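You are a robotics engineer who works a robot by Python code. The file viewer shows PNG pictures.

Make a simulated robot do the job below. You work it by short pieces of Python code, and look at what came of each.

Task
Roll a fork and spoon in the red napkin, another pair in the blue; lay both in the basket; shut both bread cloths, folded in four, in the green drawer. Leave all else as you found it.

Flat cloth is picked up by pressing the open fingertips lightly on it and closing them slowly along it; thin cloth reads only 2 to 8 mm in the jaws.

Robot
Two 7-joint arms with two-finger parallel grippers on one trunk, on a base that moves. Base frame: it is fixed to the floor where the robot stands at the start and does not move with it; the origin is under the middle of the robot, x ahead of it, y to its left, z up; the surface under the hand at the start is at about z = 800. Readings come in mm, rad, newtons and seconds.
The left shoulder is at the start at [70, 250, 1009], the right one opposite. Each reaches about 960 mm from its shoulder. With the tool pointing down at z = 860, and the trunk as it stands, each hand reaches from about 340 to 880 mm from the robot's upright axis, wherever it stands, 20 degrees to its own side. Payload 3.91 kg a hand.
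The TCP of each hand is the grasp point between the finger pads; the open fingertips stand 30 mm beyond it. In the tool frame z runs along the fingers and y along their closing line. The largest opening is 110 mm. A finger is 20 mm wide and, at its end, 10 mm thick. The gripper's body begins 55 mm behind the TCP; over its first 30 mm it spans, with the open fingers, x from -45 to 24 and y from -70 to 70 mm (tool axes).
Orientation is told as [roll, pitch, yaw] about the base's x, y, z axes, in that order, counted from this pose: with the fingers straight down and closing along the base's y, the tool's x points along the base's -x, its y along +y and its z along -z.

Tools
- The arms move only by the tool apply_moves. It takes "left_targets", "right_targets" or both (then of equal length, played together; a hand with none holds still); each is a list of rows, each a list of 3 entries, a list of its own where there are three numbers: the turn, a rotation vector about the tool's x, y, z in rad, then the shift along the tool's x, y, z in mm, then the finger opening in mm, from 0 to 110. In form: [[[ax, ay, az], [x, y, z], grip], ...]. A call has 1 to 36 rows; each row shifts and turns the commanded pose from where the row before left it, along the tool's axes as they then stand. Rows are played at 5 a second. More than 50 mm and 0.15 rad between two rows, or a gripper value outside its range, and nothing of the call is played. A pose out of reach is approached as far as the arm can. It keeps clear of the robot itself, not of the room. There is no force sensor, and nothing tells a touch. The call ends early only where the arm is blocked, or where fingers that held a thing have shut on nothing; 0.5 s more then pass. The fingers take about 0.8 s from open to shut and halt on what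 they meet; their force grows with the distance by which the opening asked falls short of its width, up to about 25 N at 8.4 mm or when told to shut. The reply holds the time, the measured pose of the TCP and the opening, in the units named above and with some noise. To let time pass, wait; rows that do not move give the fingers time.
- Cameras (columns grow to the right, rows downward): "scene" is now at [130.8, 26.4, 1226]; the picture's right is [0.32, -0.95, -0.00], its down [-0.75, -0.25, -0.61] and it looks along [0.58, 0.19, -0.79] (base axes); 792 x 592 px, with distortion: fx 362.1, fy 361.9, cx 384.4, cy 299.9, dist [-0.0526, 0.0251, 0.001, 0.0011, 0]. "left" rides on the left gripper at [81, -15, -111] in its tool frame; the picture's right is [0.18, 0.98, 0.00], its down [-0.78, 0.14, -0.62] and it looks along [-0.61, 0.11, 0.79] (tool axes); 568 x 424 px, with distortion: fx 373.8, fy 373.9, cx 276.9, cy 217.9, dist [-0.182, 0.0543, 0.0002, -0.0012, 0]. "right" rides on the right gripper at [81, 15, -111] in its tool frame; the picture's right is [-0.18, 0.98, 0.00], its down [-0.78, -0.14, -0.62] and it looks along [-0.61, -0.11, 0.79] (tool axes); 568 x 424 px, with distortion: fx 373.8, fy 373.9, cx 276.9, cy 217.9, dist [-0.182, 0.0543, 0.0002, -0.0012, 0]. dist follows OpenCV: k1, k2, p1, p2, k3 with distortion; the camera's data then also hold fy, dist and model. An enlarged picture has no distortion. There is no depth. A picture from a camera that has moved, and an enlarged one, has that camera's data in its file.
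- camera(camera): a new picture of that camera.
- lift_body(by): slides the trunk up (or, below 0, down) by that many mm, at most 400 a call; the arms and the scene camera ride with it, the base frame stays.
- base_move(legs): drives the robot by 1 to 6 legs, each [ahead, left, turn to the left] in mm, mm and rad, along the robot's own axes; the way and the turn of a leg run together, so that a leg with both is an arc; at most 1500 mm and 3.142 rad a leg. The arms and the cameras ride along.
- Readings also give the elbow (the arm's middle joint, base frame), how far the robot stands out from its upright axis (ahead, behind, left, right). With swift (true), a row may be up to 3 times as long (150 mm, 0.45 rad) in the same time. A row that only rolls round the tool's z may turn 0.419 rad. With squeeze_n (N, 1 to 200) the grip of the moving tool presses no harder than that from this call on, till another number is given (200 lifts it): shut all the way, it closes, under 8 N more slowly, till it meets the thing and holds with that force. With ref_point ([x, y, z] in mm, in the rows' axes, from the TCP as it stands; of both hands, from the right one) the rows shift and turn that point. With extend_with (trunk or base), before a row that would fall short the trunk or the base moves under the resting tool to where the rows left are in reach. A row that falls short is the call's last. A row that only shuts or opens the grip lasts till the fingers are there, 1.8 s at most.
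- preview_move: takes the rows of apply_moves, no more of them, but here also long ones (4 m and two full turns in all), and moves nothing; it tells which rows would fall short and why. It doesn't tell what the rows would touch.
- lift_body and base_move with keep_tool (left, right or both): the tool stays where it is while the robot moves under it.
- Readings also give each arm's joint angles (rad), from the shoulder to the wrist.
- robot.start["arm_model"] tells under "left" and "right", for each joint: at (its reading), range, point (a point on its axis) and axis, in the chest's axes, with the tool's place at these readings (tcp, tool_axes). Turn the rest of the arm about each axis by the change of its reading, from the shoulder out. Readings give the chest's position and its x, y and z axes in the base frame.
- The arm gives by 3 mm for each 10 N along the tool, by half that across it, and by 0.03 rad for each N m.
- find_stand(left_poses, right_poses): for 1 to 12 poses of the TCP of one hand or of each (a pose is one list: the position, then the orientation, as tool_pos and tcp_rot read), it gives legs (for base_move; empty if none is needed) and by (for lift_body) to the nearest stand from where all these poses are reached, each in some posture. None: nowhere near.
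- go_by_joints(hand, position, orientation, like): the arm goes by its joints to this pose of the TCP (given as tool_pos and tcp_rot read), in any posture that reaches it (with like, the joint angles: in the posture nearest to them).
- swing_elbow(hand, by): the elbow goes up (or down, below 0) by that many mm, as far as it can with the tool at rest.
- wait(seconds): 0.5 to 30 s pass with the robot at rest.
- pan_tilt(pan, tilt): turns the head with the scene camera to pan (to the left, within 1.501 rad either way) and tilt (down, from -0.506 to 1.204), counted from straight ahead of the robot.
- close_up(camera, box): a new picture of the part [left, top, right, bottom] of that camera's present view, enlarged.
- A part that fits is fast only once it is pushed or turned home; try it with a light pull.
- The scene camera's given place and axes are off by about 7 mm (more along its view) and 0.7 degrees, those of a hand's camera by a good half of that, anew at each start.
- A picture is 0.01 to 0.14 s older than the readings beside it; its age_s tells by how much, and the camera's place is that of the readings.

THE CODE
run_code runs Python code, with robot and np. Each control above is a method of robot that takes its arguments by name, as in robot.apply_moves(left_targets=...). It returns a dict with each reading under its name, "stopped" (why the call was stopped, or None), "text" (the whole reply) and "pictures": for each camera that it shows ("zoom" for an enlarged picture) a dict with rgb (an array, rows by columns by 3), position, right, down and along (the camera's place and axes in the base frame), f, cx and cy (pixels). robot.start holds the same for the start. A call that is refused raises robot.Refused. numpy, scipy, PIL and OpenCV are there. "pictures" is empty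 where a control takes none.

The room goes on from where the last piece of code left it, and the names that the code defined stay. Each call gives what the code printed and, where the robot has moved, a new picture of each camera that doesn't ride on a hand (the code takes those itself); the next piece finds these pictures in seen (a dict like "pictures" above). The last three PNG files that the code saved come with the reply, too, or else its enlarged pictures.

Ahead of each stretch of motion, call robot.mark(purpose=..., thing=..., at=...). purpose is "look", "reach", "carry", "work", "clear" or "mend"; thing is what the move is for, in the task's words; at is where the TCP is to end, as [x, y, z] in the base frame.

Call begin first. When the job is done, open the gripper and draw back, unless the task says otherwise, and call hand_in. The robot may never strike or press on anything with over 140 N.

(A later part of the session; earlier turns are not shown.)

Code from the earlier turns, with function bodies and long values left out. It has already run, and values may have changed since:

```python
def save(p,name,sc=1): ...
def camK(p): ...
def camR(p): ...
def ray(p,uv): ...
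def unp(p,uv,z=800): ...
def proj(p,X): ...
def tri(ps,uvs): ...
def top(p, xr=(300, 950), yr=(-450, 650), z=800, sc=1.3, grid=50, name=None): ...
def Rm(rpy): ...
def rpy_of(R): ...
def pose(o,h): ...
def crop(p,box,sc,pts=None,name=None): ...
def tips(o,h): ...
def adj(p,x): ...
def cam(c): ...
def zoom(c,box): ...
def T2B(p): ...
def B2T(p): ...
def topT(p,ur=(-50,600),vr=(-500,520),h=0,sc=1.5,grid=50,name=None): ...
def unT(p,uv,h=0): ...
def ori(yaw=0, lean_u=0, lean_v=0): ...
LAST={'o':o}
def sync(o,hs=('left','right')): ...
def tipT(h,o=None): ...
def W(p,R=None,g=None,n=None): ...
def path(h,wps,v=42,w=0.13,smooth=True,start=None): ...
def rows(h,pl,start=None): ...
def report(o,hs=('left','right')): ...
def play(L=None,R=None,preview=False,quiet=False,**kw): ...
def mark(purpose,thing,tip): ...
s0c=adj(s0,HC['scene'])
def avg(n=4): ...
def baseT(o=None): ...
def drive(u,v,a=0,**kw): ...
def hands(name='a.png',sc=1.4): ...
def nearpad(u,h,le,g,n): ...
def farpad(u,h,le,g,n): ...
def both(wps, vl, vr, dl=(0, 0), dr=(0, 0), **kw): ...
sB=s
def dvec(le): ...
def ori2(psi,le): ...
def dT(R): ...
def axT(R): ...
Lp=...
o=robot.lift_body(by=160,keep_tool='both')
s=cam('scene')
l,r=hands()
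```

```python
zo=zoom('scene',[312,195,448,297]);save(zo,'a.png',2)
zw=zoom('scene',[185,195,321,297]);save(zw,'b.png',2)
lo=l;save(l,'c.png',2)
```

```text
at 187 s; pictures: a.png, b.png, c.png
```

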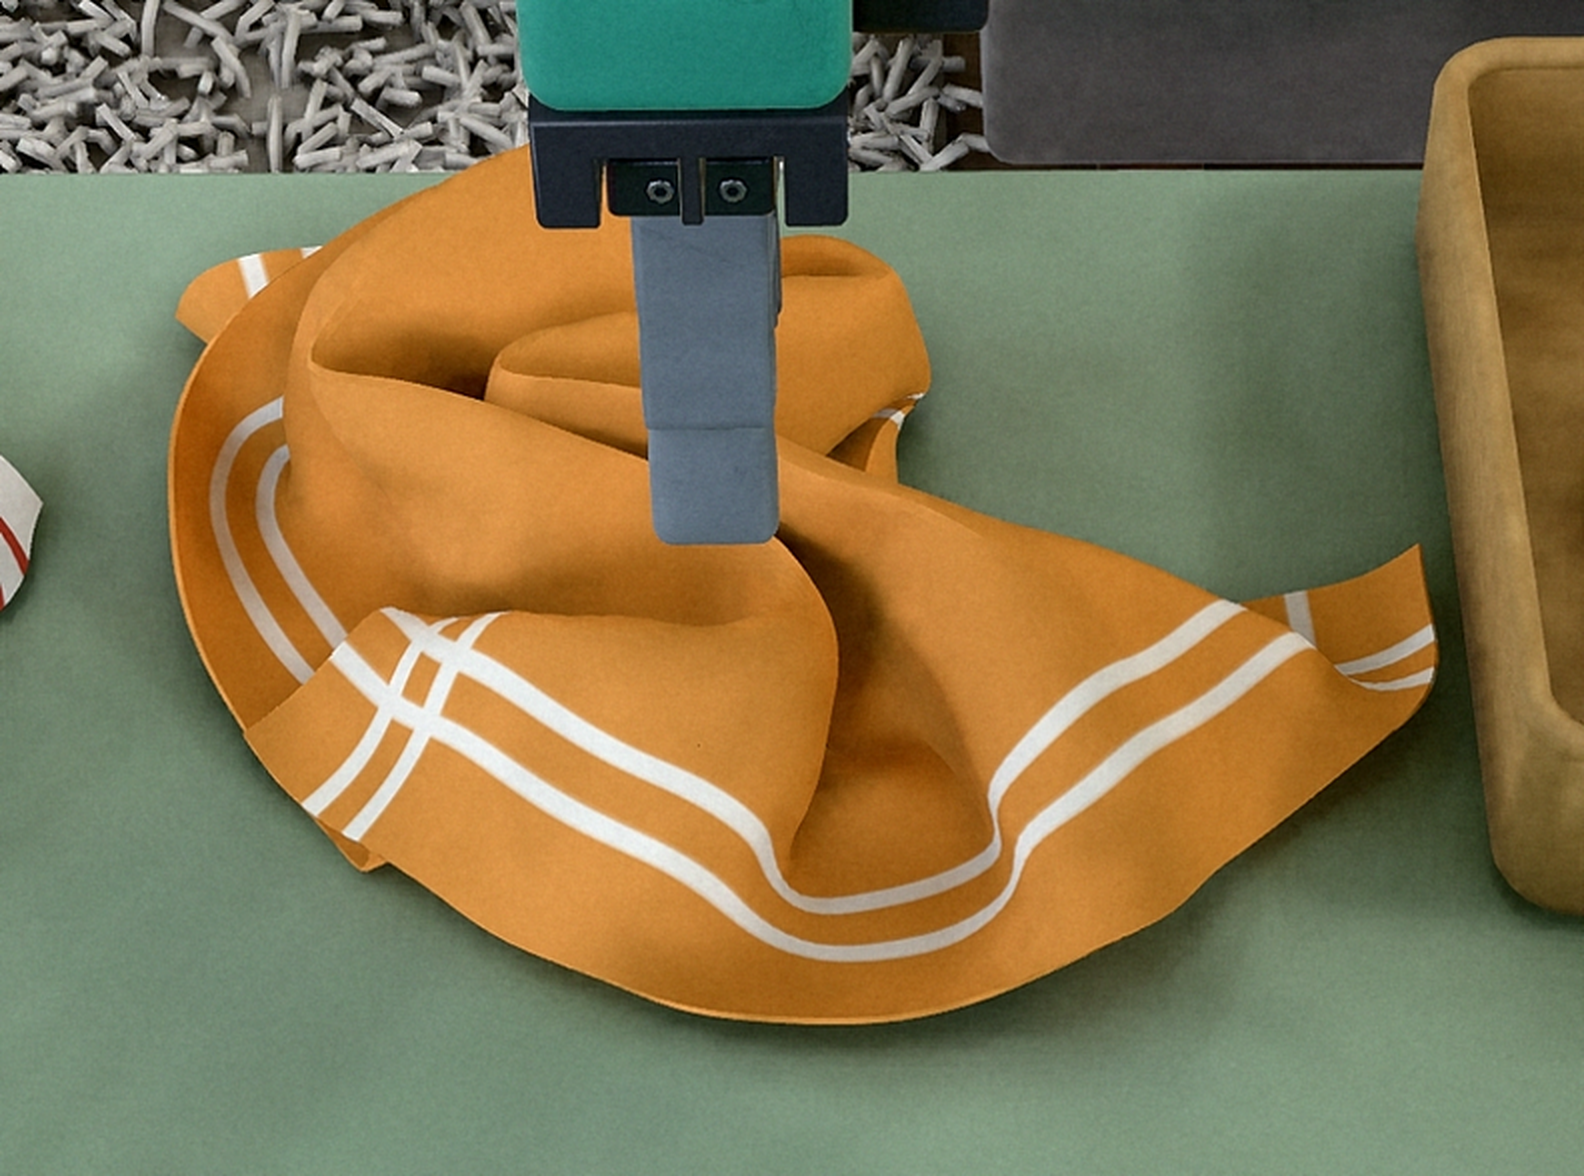

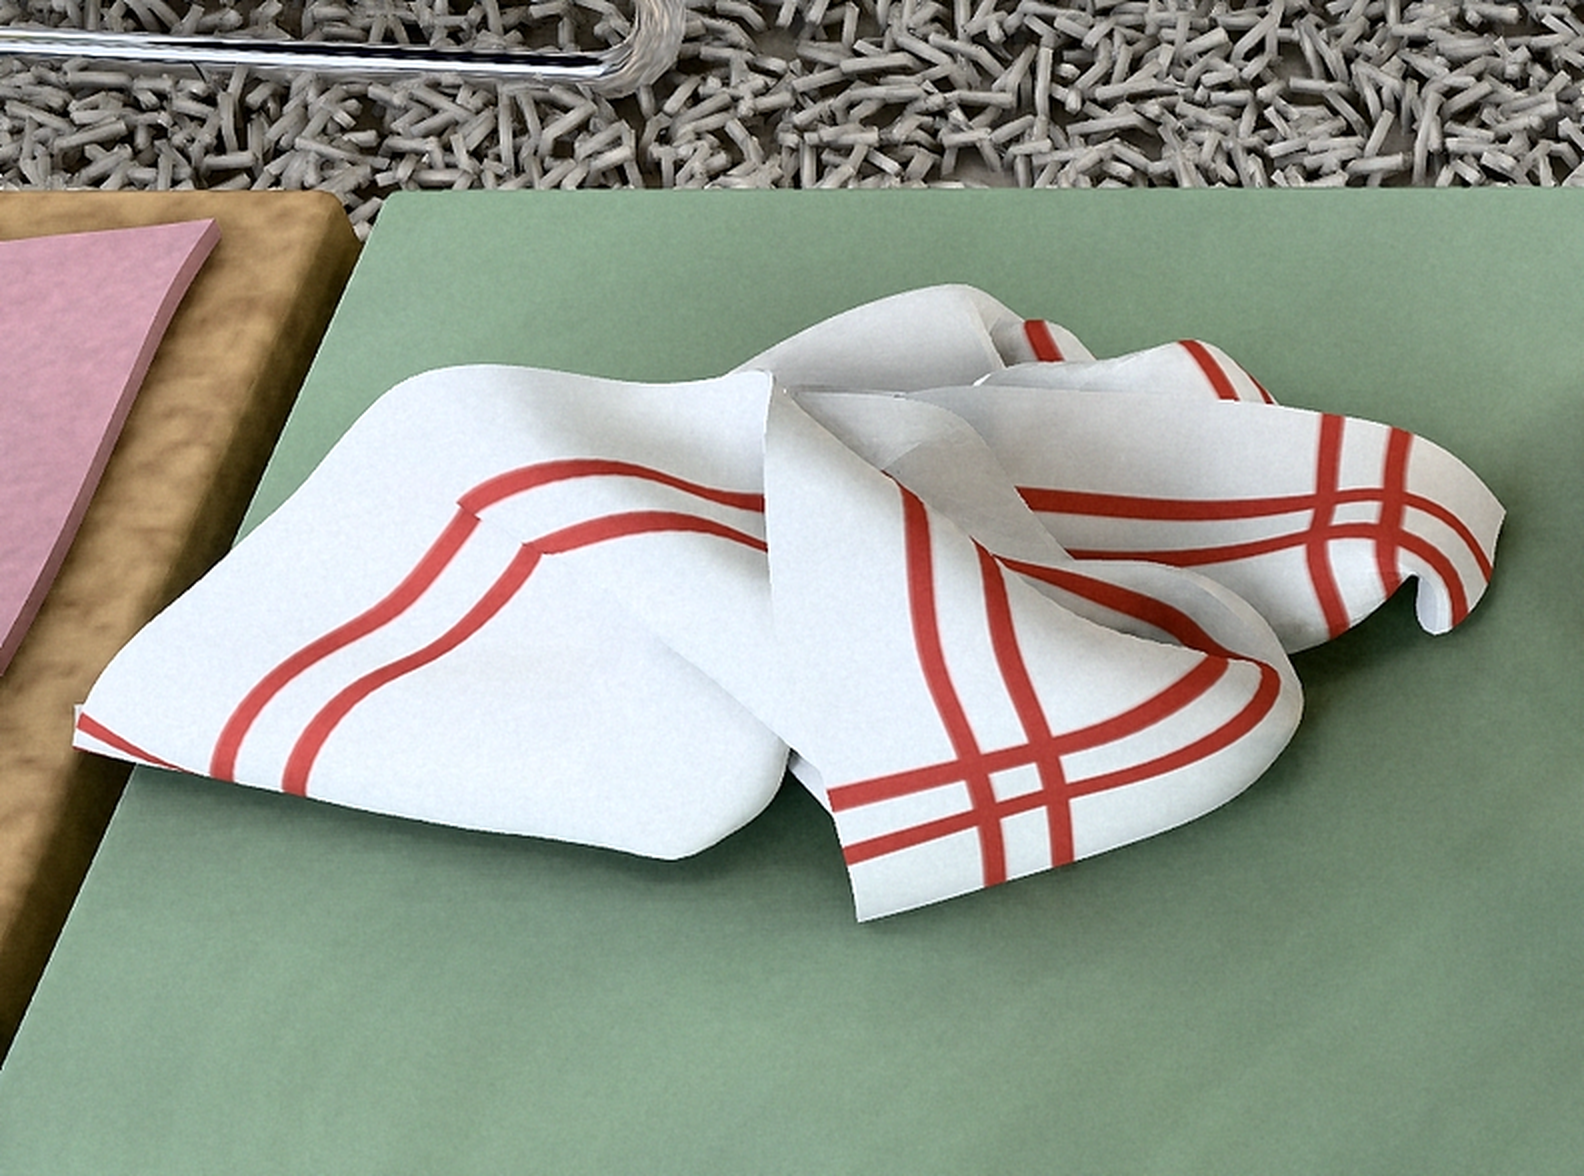

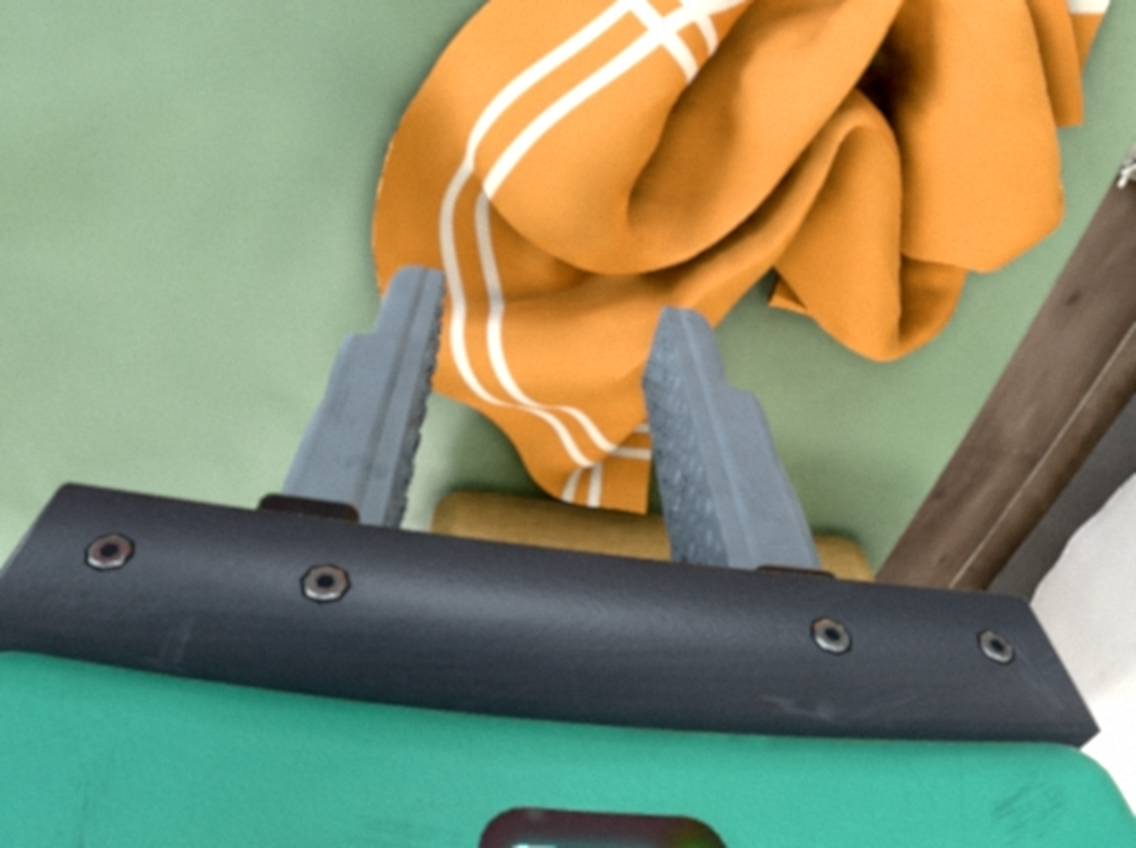

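```python
def triT(ps,uvs,scs):
    X,e=tri(ps,[(np.array(uv,float)+.5)/sc-.5 for uv,sc in zip(uvs,scs)]);return B2T(X).round(1),np.round(e,1)
print('right corner',triT([zo,lo],[(1419,545),(645,513)],[2,2]))
print('r outer narrow at edge',triT([zo,lo],[(1432,632),(596,507)],[2,2]))
print('r inner narrow at edge',triT([zo,lo],[(1433,678),(567,502)],[2,2]))
print('r outer wide at side edge',triT([zo,lo],[(1297,594),(650,454)],[2,2]))
print('l cross',triT([zo,lo],[(450,660),(660,32)],[2,2]),triT([zo,lo],[(418,638),(695,10)],[2,2]),triT([zo,lo],[(428,722),(630,0)],[2,2]))
for h in (10,20,30,40): print(h,unT(zo,(243/2,732/2),h).round(0),unT(zo,(830/2,1022/2),h).round(0))
a=crop(s0c,(345,105,485,195),8);save(a,'a.png')
a=crop(sB,(155,110,280,195),9);save(a,'b.png')
```

```text
right corner (array([472.2, -70.6,  11.8]), array([0.3, 0.3]))
r outer narrow at edge (array([451. , -72.2,   9.1]), array([0.5, 0.5]))
r inner narrow at edge (array([438.2, -71.3,   8.9]), array([0.6, 0.6]))
r outer wide at side edge (array([469.4, -46.8,   1.2]), array([0.1, 0.1]))
l cross (array([428.4, 118.2,  23.9]), array([3.2, 3.2])) (array([436.9, 125.3,  21.3]), array([3., 3.])) (array([420. , 123.2,  15. ]), array([2.5, 2.5]))
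10 [421. 162.  10.] [347.  47.  10.]
20 [411. 160.  20.] [338.  47.  20.]
30 [401. 158.  30.] [330.  47.  30.]
40 [391. 156.  40.] [321.  47.  40.]
at 187 s; pictures: a.png, b.png
```

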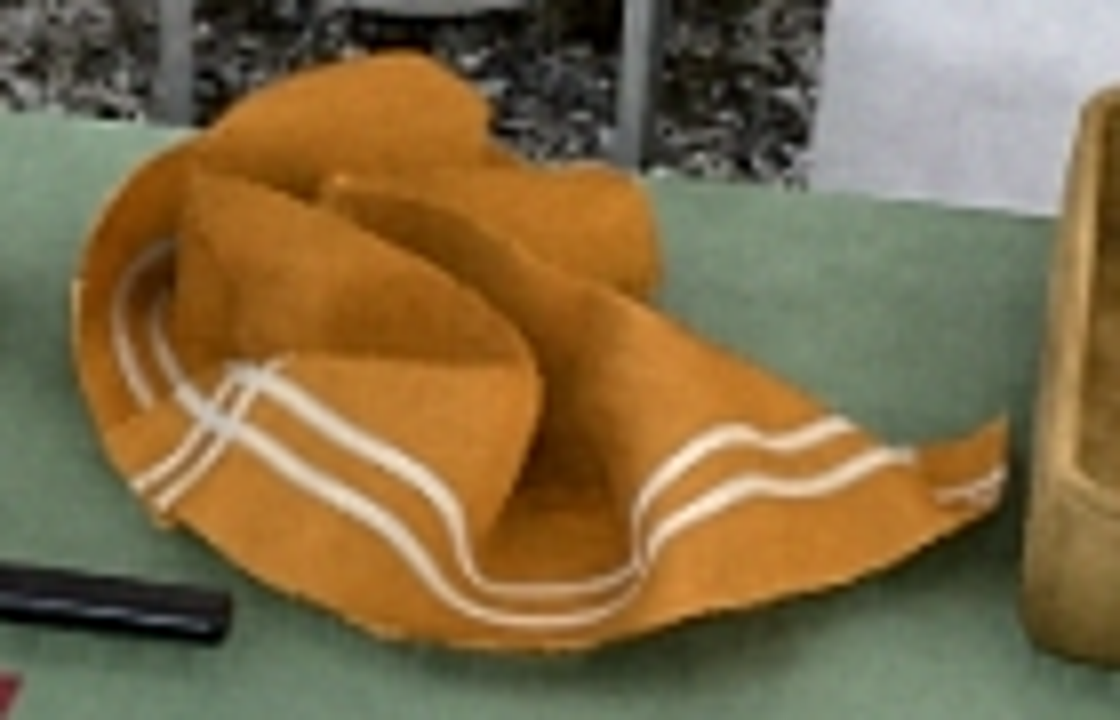

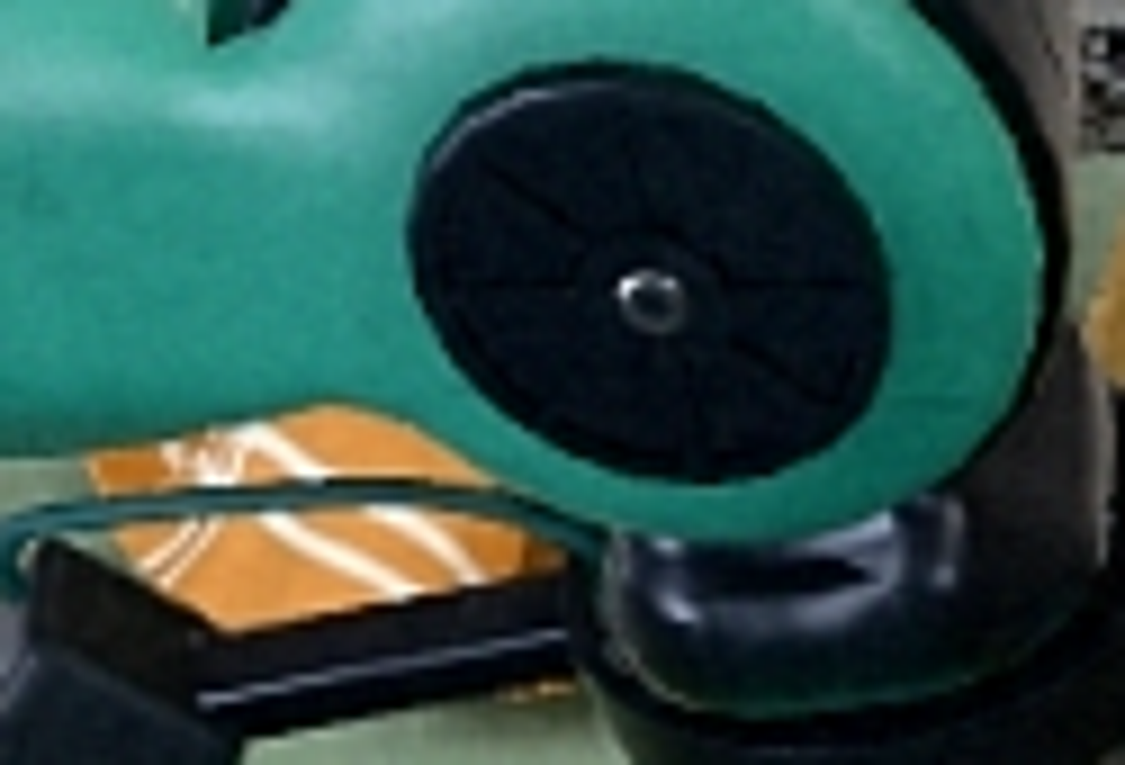

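```python
s=cam('scene'); save(s,'s.png',1.5)
l,r=hands('h.png')
```

```text
at 187 s; pictures: s.png, h.png
```

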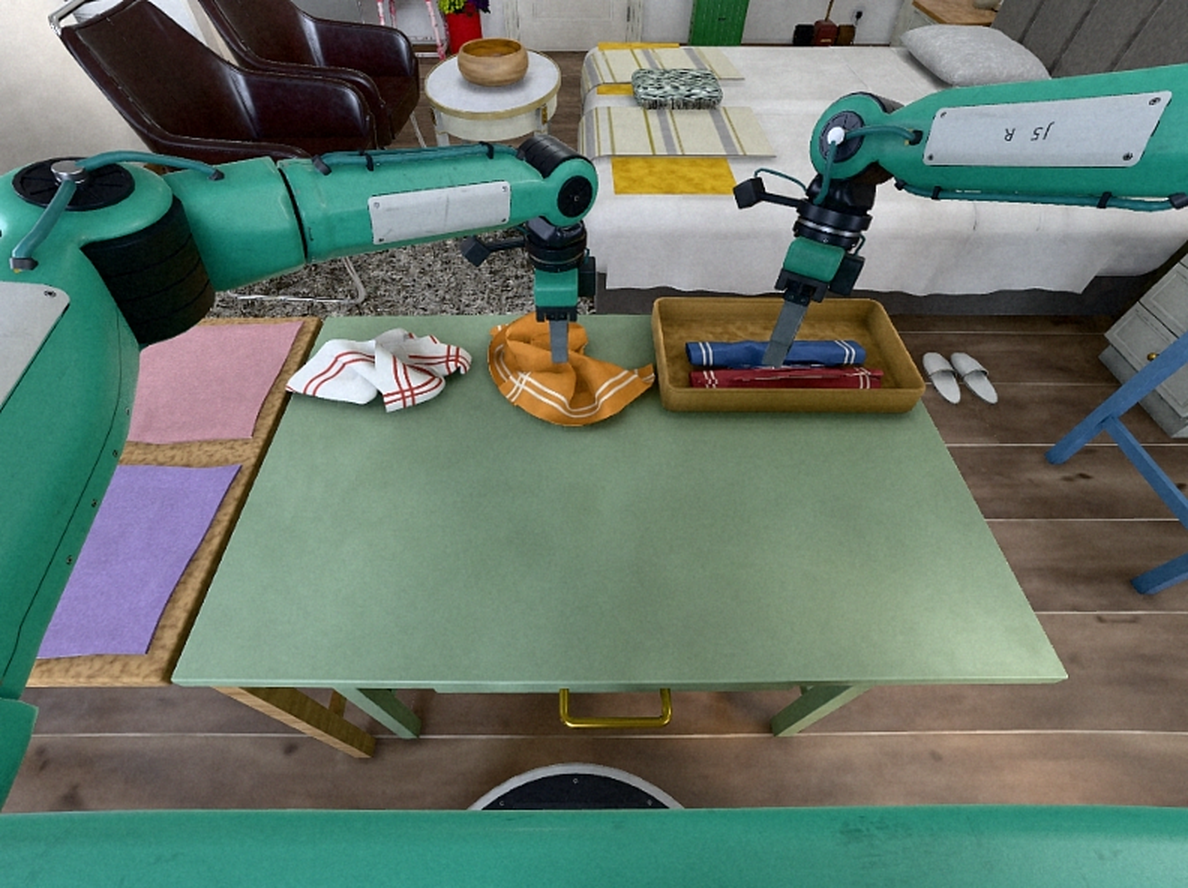

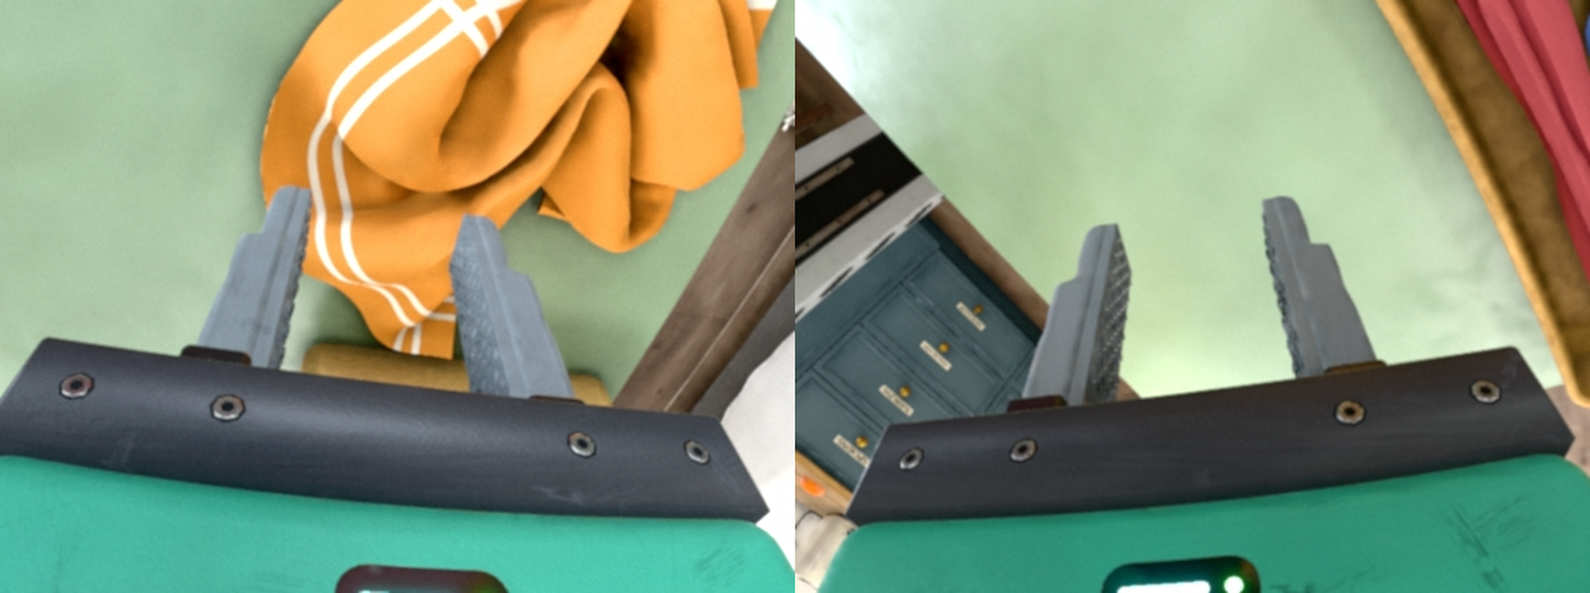

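```python
zo=zoom('scene',[312,195,452,300]); save(zo,'zo.png',1.5)
zw=zoom('scene',[182,195,322,300]); save(zw,'zw.png',1.5)
lz=zoom('left',[150,0,568,300]); save(lz,'lz.png',2)
print(zo['rgb'].shape,lz['rgb'].shape, LAST['o']['text'])
```

```text
(588, 792, 3) (421, 568, 3) time_s: 186.6
left_tool_pos: [767.2, 194.7, 934.6]
left_tcp_rot: [0.005, 0.0, -1.457]
left_width: 44.2
left_joint angles: [1.632, 0.194, -1.789, 1.201, 1.695, -1.396, -0.583]
left_elbow: [511.1, 461.9, 1188.1]
right_tool_pos: [711.7, -58.2, 997.1]
right_tcp_rot: [-0.349, 0.002, -1.976]
right_width: 43.5
right_joint angles: [1.979, 0.656, -2.178, 1.524, -0.885, 1.382, -0.421]
right_elbow: [513.0, -332.1, 1287.1]
trunk travel left (down, up): [-604.0, 336.0]
robot x, y, heading: [87.7, 100.6, 0.121]
stands out: [740.0, 290.0, 390.0, 570.0]
chest position: [90.2, 101.1, 1167.7]
chest axes: [[0.993, 0.1177, -0.0047], [-0.1177, 0.993, 0.0009], [0.0048, -0.0003, 1.0]]
head pan, tilt: [0.002, 0.901]
at 187 s; pictures: zo.png, zw.png, lz.png
```

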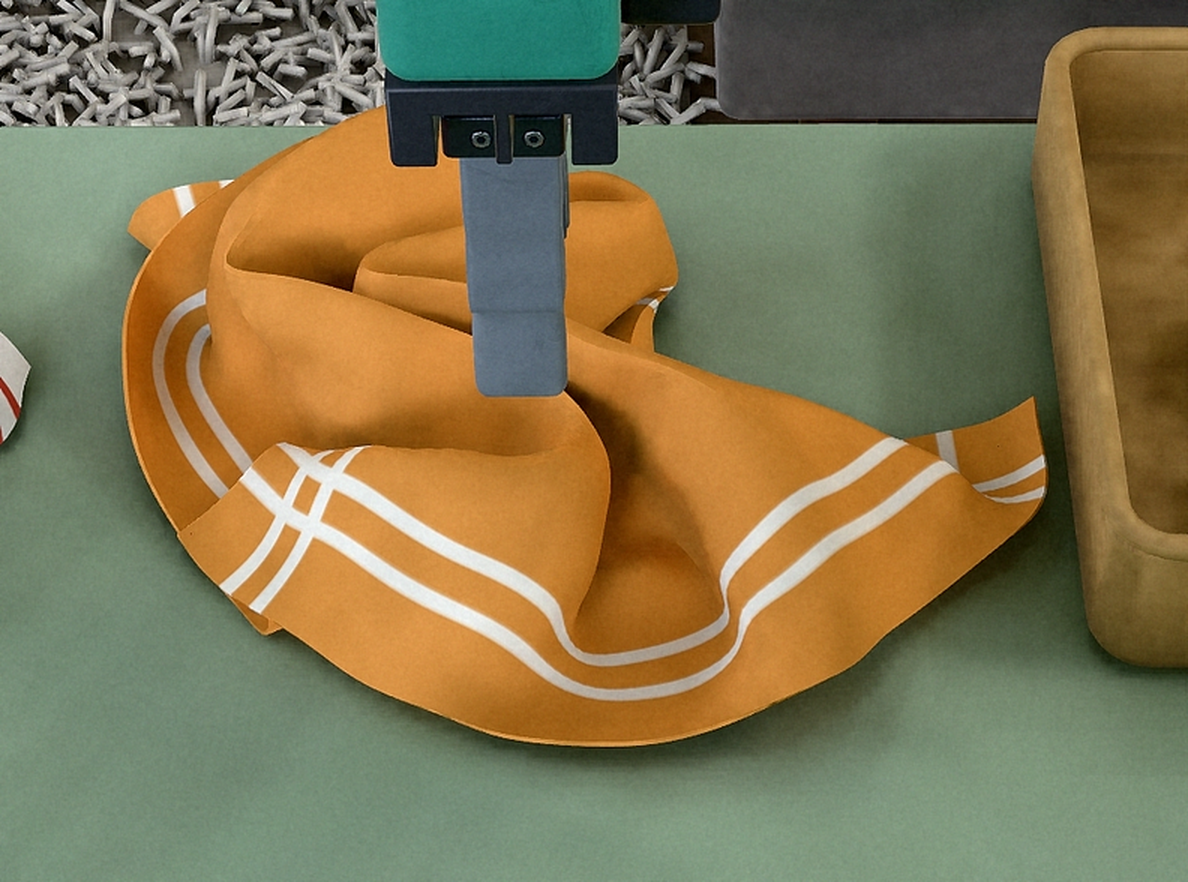

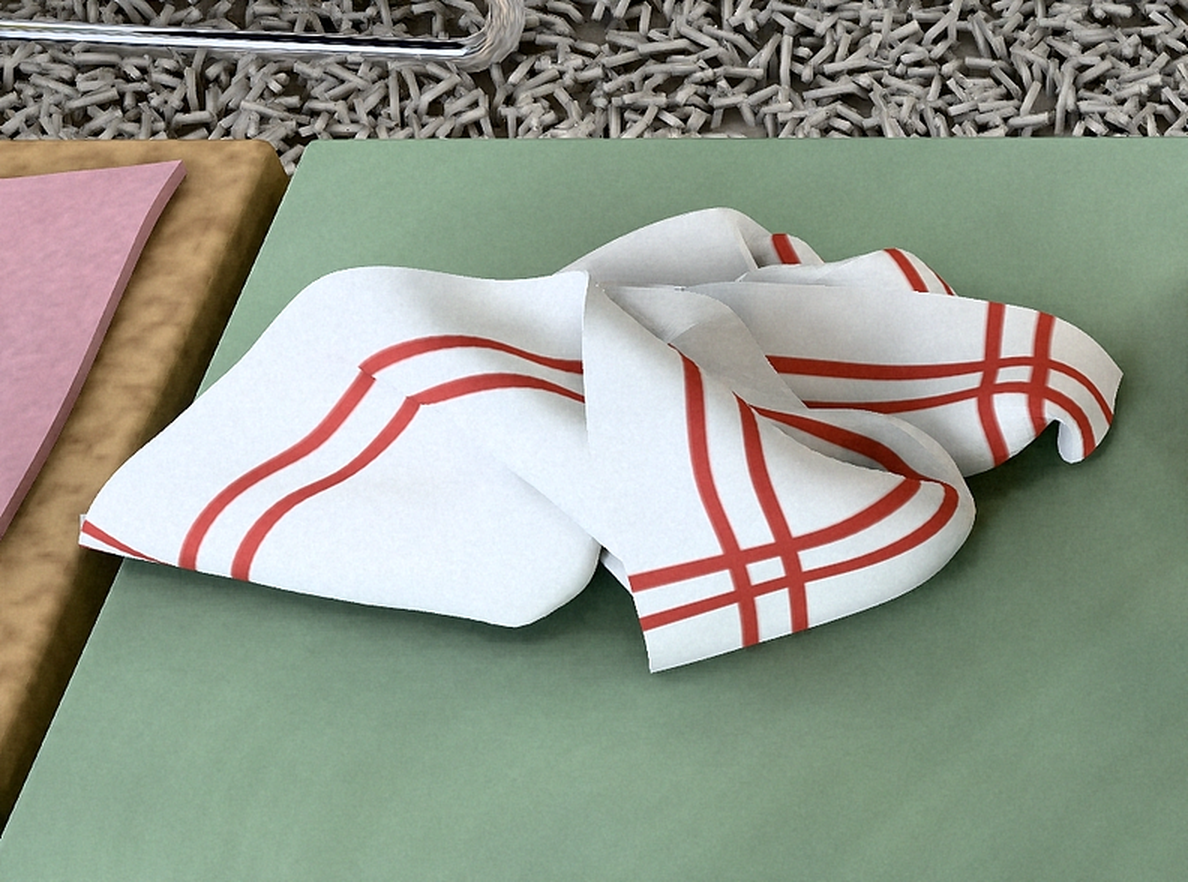

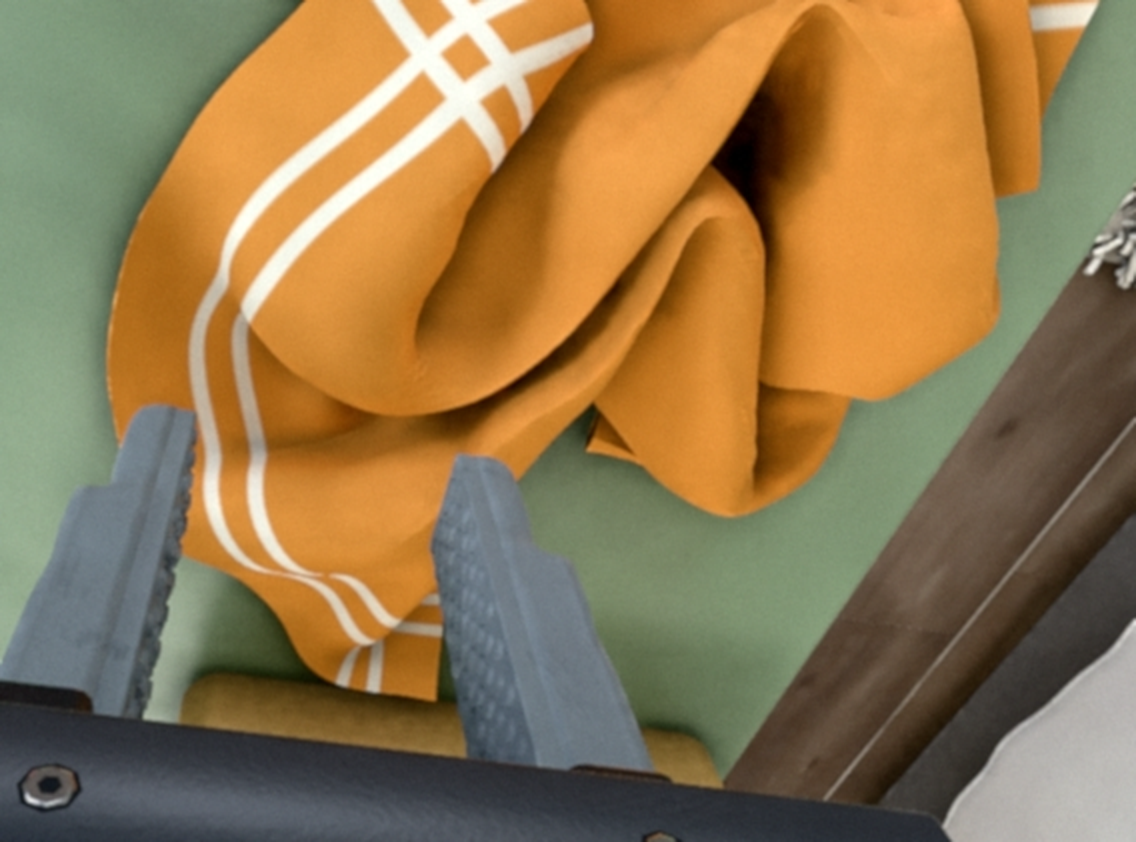

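```python
L=path('left',[W([260,230,180],ori(-90,0,-45),44,8)])
R=path('right',[W([400,-120,150],None,None,3),W([458,-58,55],ori(-90),32,5)])
o=play(L,R,preview=True)
```

```text
8 rows {'left': (np.float64(31.5), np.float64(0.098)), 'right': (np.float64(40.3), np.float64(0.125))} every row is in reach
at 187 s; pictures: scene
```

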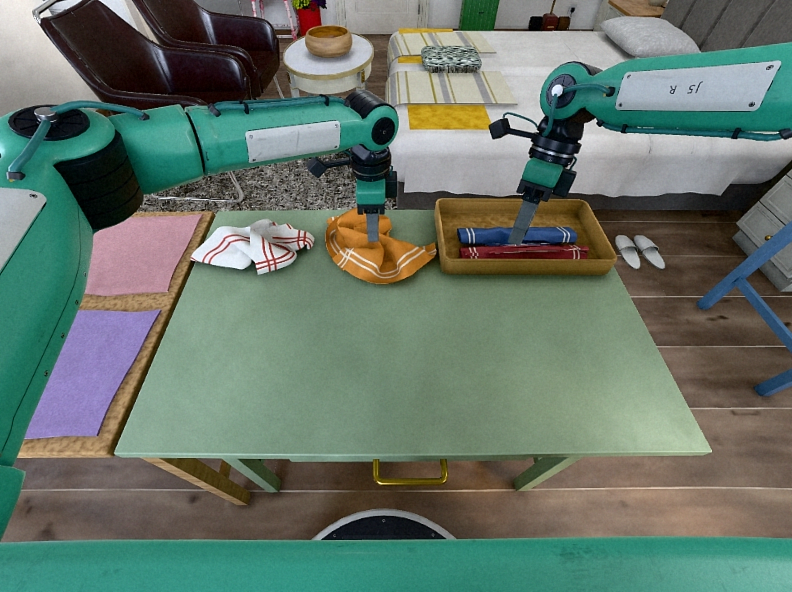

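```python
mark('reach','orange bread cloth',[458,-58,55])
o=play(L,R,squeeze_n=200)
l,r=hands('h.png')
rz=zoom('right',[170,100,420,290]); save(rz,'rz.png',2)
zo2=zoom('scene',[380,215,470,283]); save(zo2,'zo.png',1.5)
```

```text
left tip [258.7 230.8 181.3] err [-1.3  0.8  1.3] rerr [ 0.006 -0.001  0.005] w 44.2 q [1.42, 1.09, -1.46, 1.92, 2.08, -1.02, -0.9]
right tip [458.1 -56.7  56. ] err [0.1 1.3 1. ] rerr [-0.005 -0.003  0.002] w 32.3 q [1.72, 0.21, -2.16, 1.05, -1.15, 1.17, -0.86]
t 189.3 stopped None
at 189 s; pictures: scene, h.png, rz.png, zo.png
```

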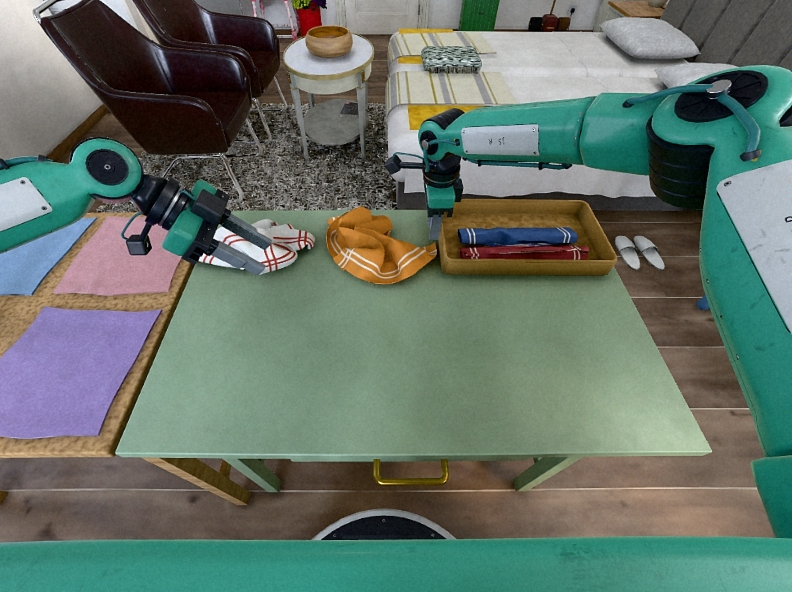

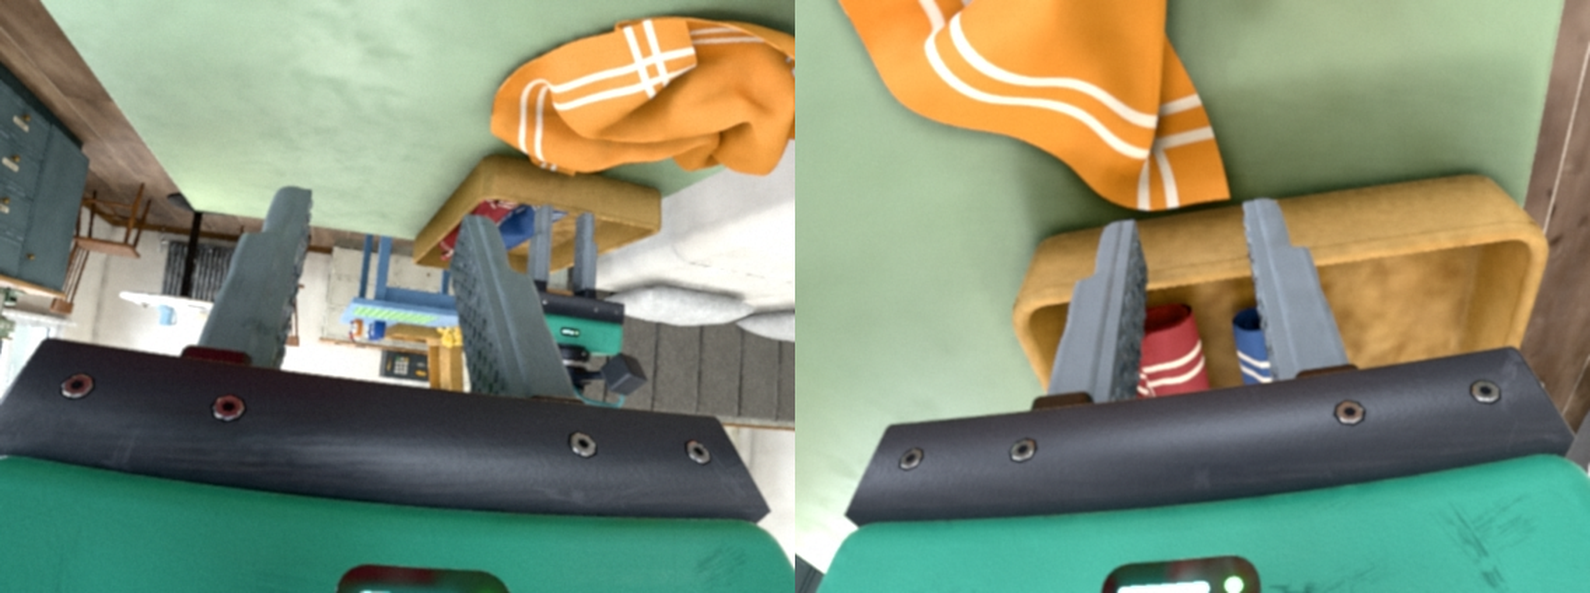

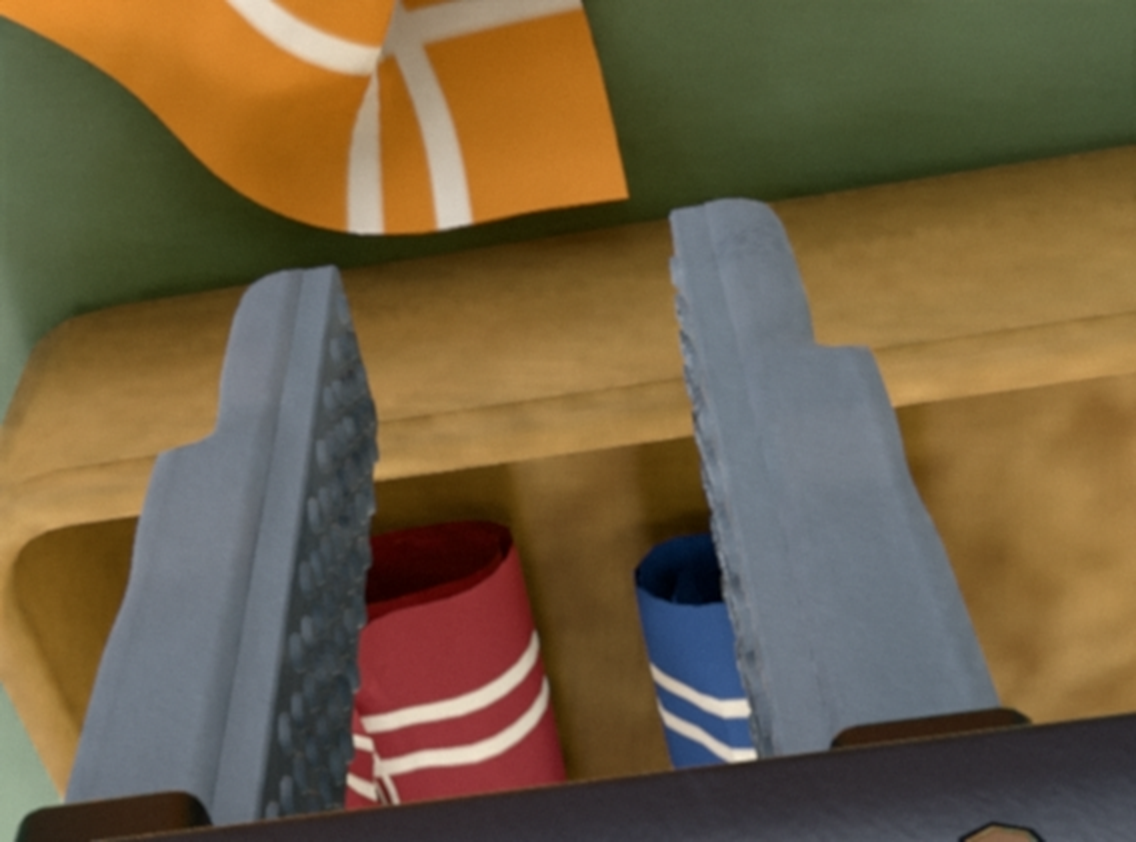

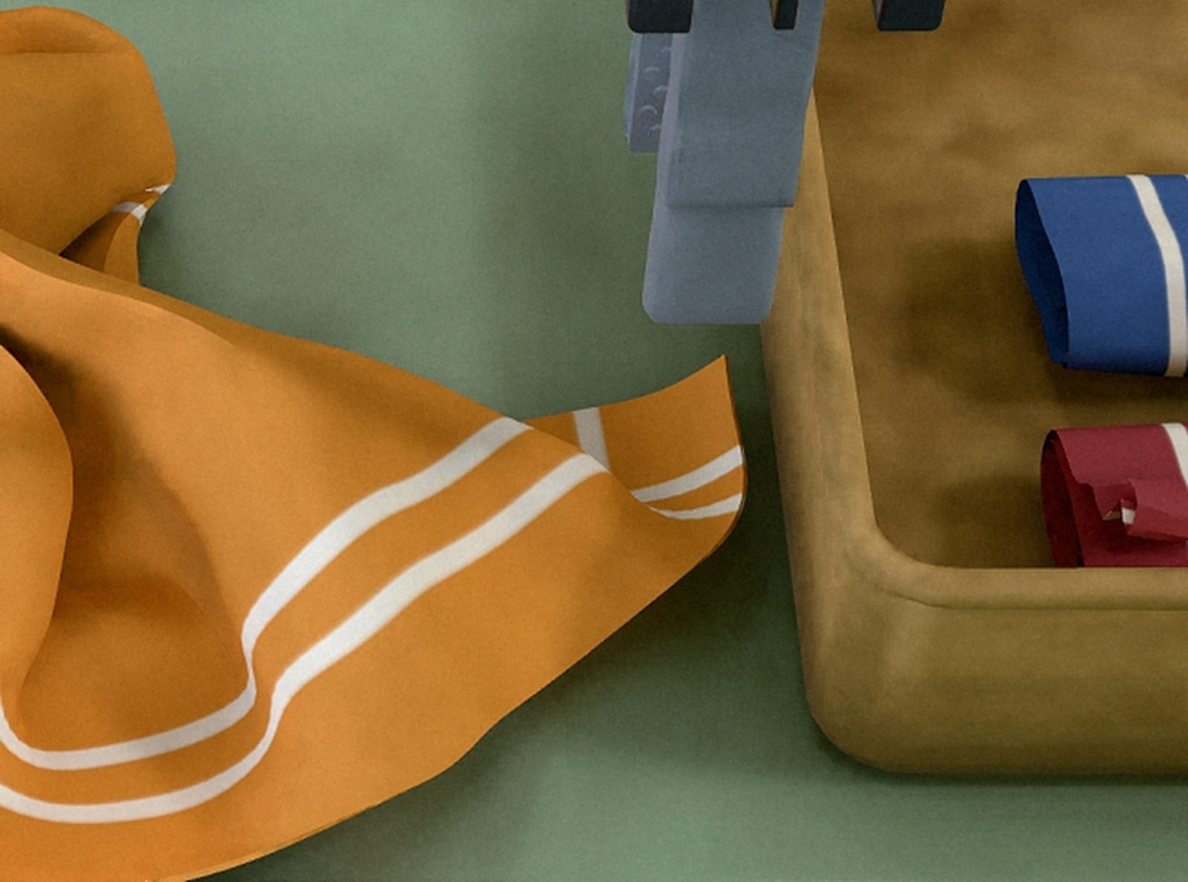

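```python
print(triT([rz,zo2],[(627,197),(724,354)],[2,1.5]))
print(triT([rz,zo2],[(470,222),(740,447)],[2,1.5]))
print(triT([rz,zo2],[(582,8),(598,407)],[2,1.5]))
for uv in [(200,290),(500,240),(850,190)]: print('wall foot',unT(rz,np.array(uv)/2,0).round(1))
for uv in [(200,450),(500,402),(950,335)]: print('wall top',unT(rz,np.array(uv)/2,47).round(1))
lz2=zoom('left',[330,0,568,178]); save(lz2,'lz.png',2)
```

```text
(array([471.8, -68.9,  11.8]), array([2.1, 2.1]))
(array([451.3, -70.3,   8.7]), array([2., 2.]))
(array([469.4, -47.3,   1.6]), array([1.7, 1.7]))
wall foot [411.  -76.2   0. ]
wall foot [453.6 -76.1   0. ]
wall foot [501.  -77.1   0. ]
wall top [419.2 -71.5  47. ]
wall top [454.  -71.1  47. ]
wall top [503.4 -71.3  47. ]
at 189 s; pictures: lz.png
```

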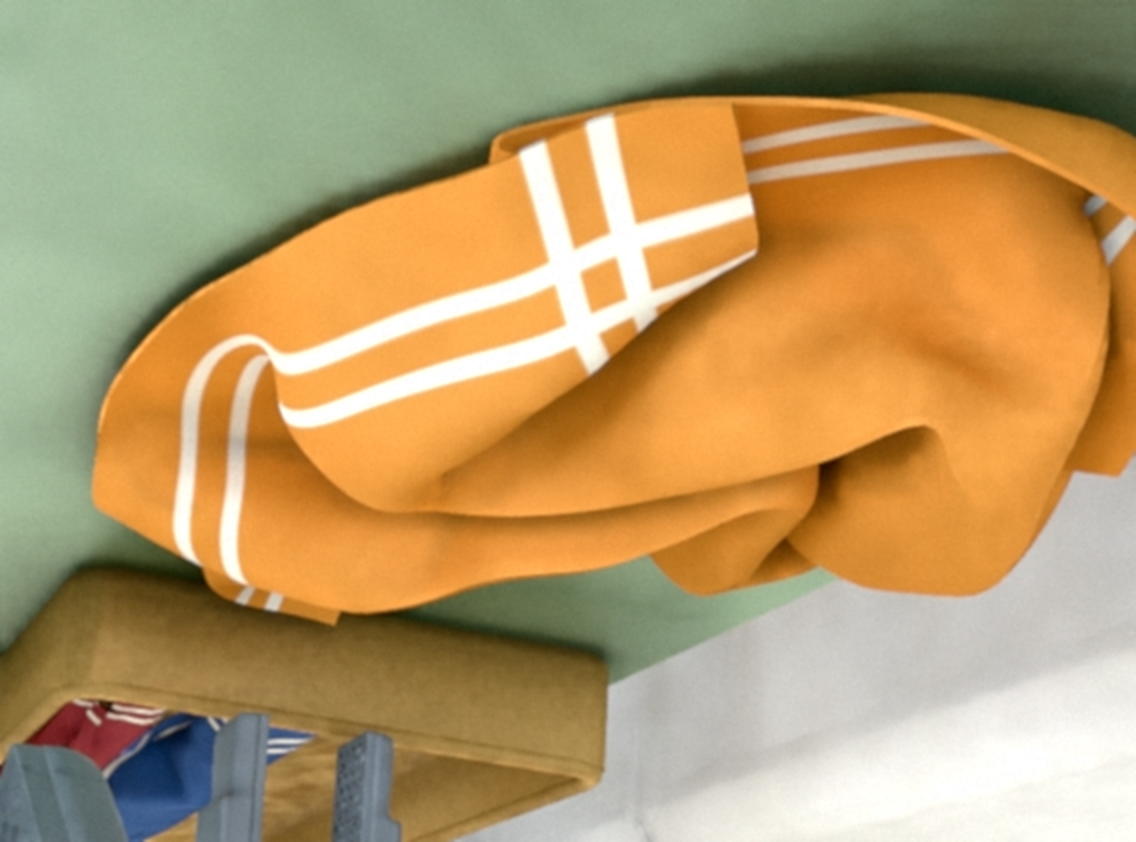

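```python
R=path('right',[W([458,-58,15],None,32,2),W([458,-58,-1.5],None,32,2),W(None,None,32,1)]+[W([442+g/2,-58,-1.5],None,g,1) for g in (27,22,17,12,6)]+[W([442,-58,-1.5],None,0,1),W(None,None,0,1)],smooth=False)
mark('reach','orange bread cloth',[442,-58,0])
o=play(None,R)
R=path('right',[W([436,-50,70],None,0,3)])
mark('carry','orange bread cloth',[436,-50,70])
o=play(None,R)
l,r=hands('h.png')
```

```text
right tip [443.2 -56.7   0.8] err [1.2 1.3 2.3] rerr [-0.002 -0.002  0.002] w 7.7 q [1.65, 0.21, -2.2, 1.08, -1.18, 1.08, -0.83]
t 192.0 stopped None
right tip [435.2 -48.8  70.7] err [-0.8  1.2  0.7] rerr [-0.005  0.001  0.004] w 1.9 q [1.78, 0.23, -2.19, 1.17, -1.13, 1.15, -0.8]
t 193.0 stopped None
at 193 s; pictures: scene, h.png
```

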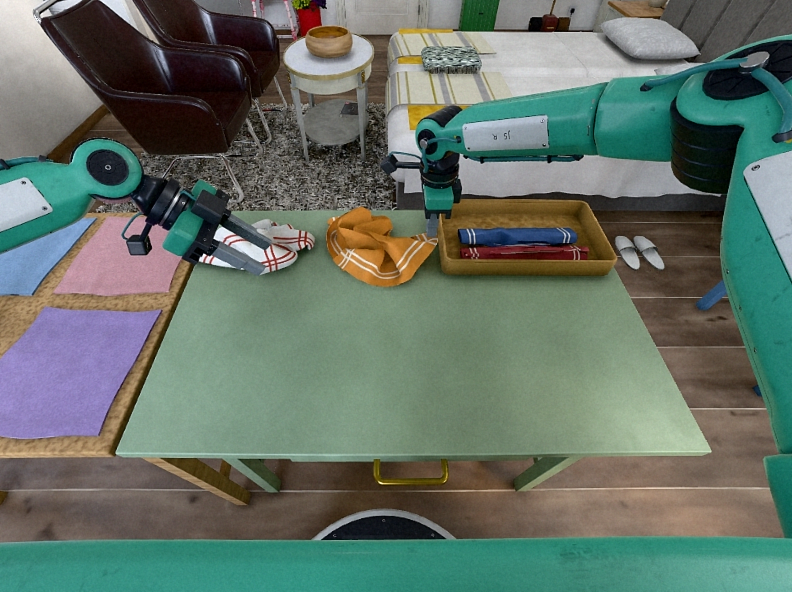

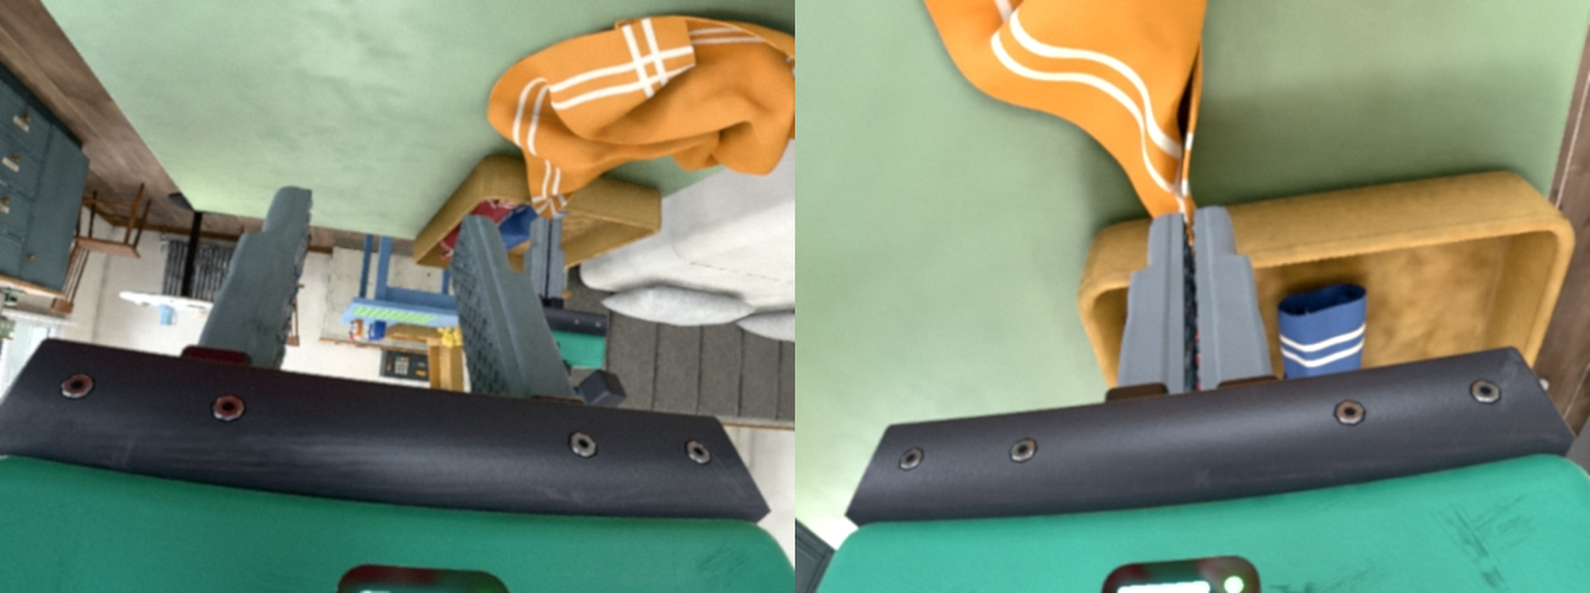

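```python
R=path('right',[W([370,-20,250],ori(-90,15),0,6),W([260,-40,470],ori(-90,40),0,8)])
o=play(None,R,preview=True)
if 'every row' in o['text']:
    mark('carry','orange bread cloth',[260,-40,470])
    o=play(None,R)
    l,r=hands('h.png')
    s=cam('scene'); save(s,'s.png',1.5)
```

```text
14 rows {'right': (np.float64(33.8), np.float64(0.055))} every row is in reach
right tip [260.1 -38.3 470.4] err [0.1 1.7 0.4] rerr [-0.005  0.002  0.003] w 1.9 q [2.63, 0.51, -2.0, 1.99, -1.37, 1.23, -0.2]
t 196.4 stopped None
at 197 s; pictures: scene, h.png, s.png
```

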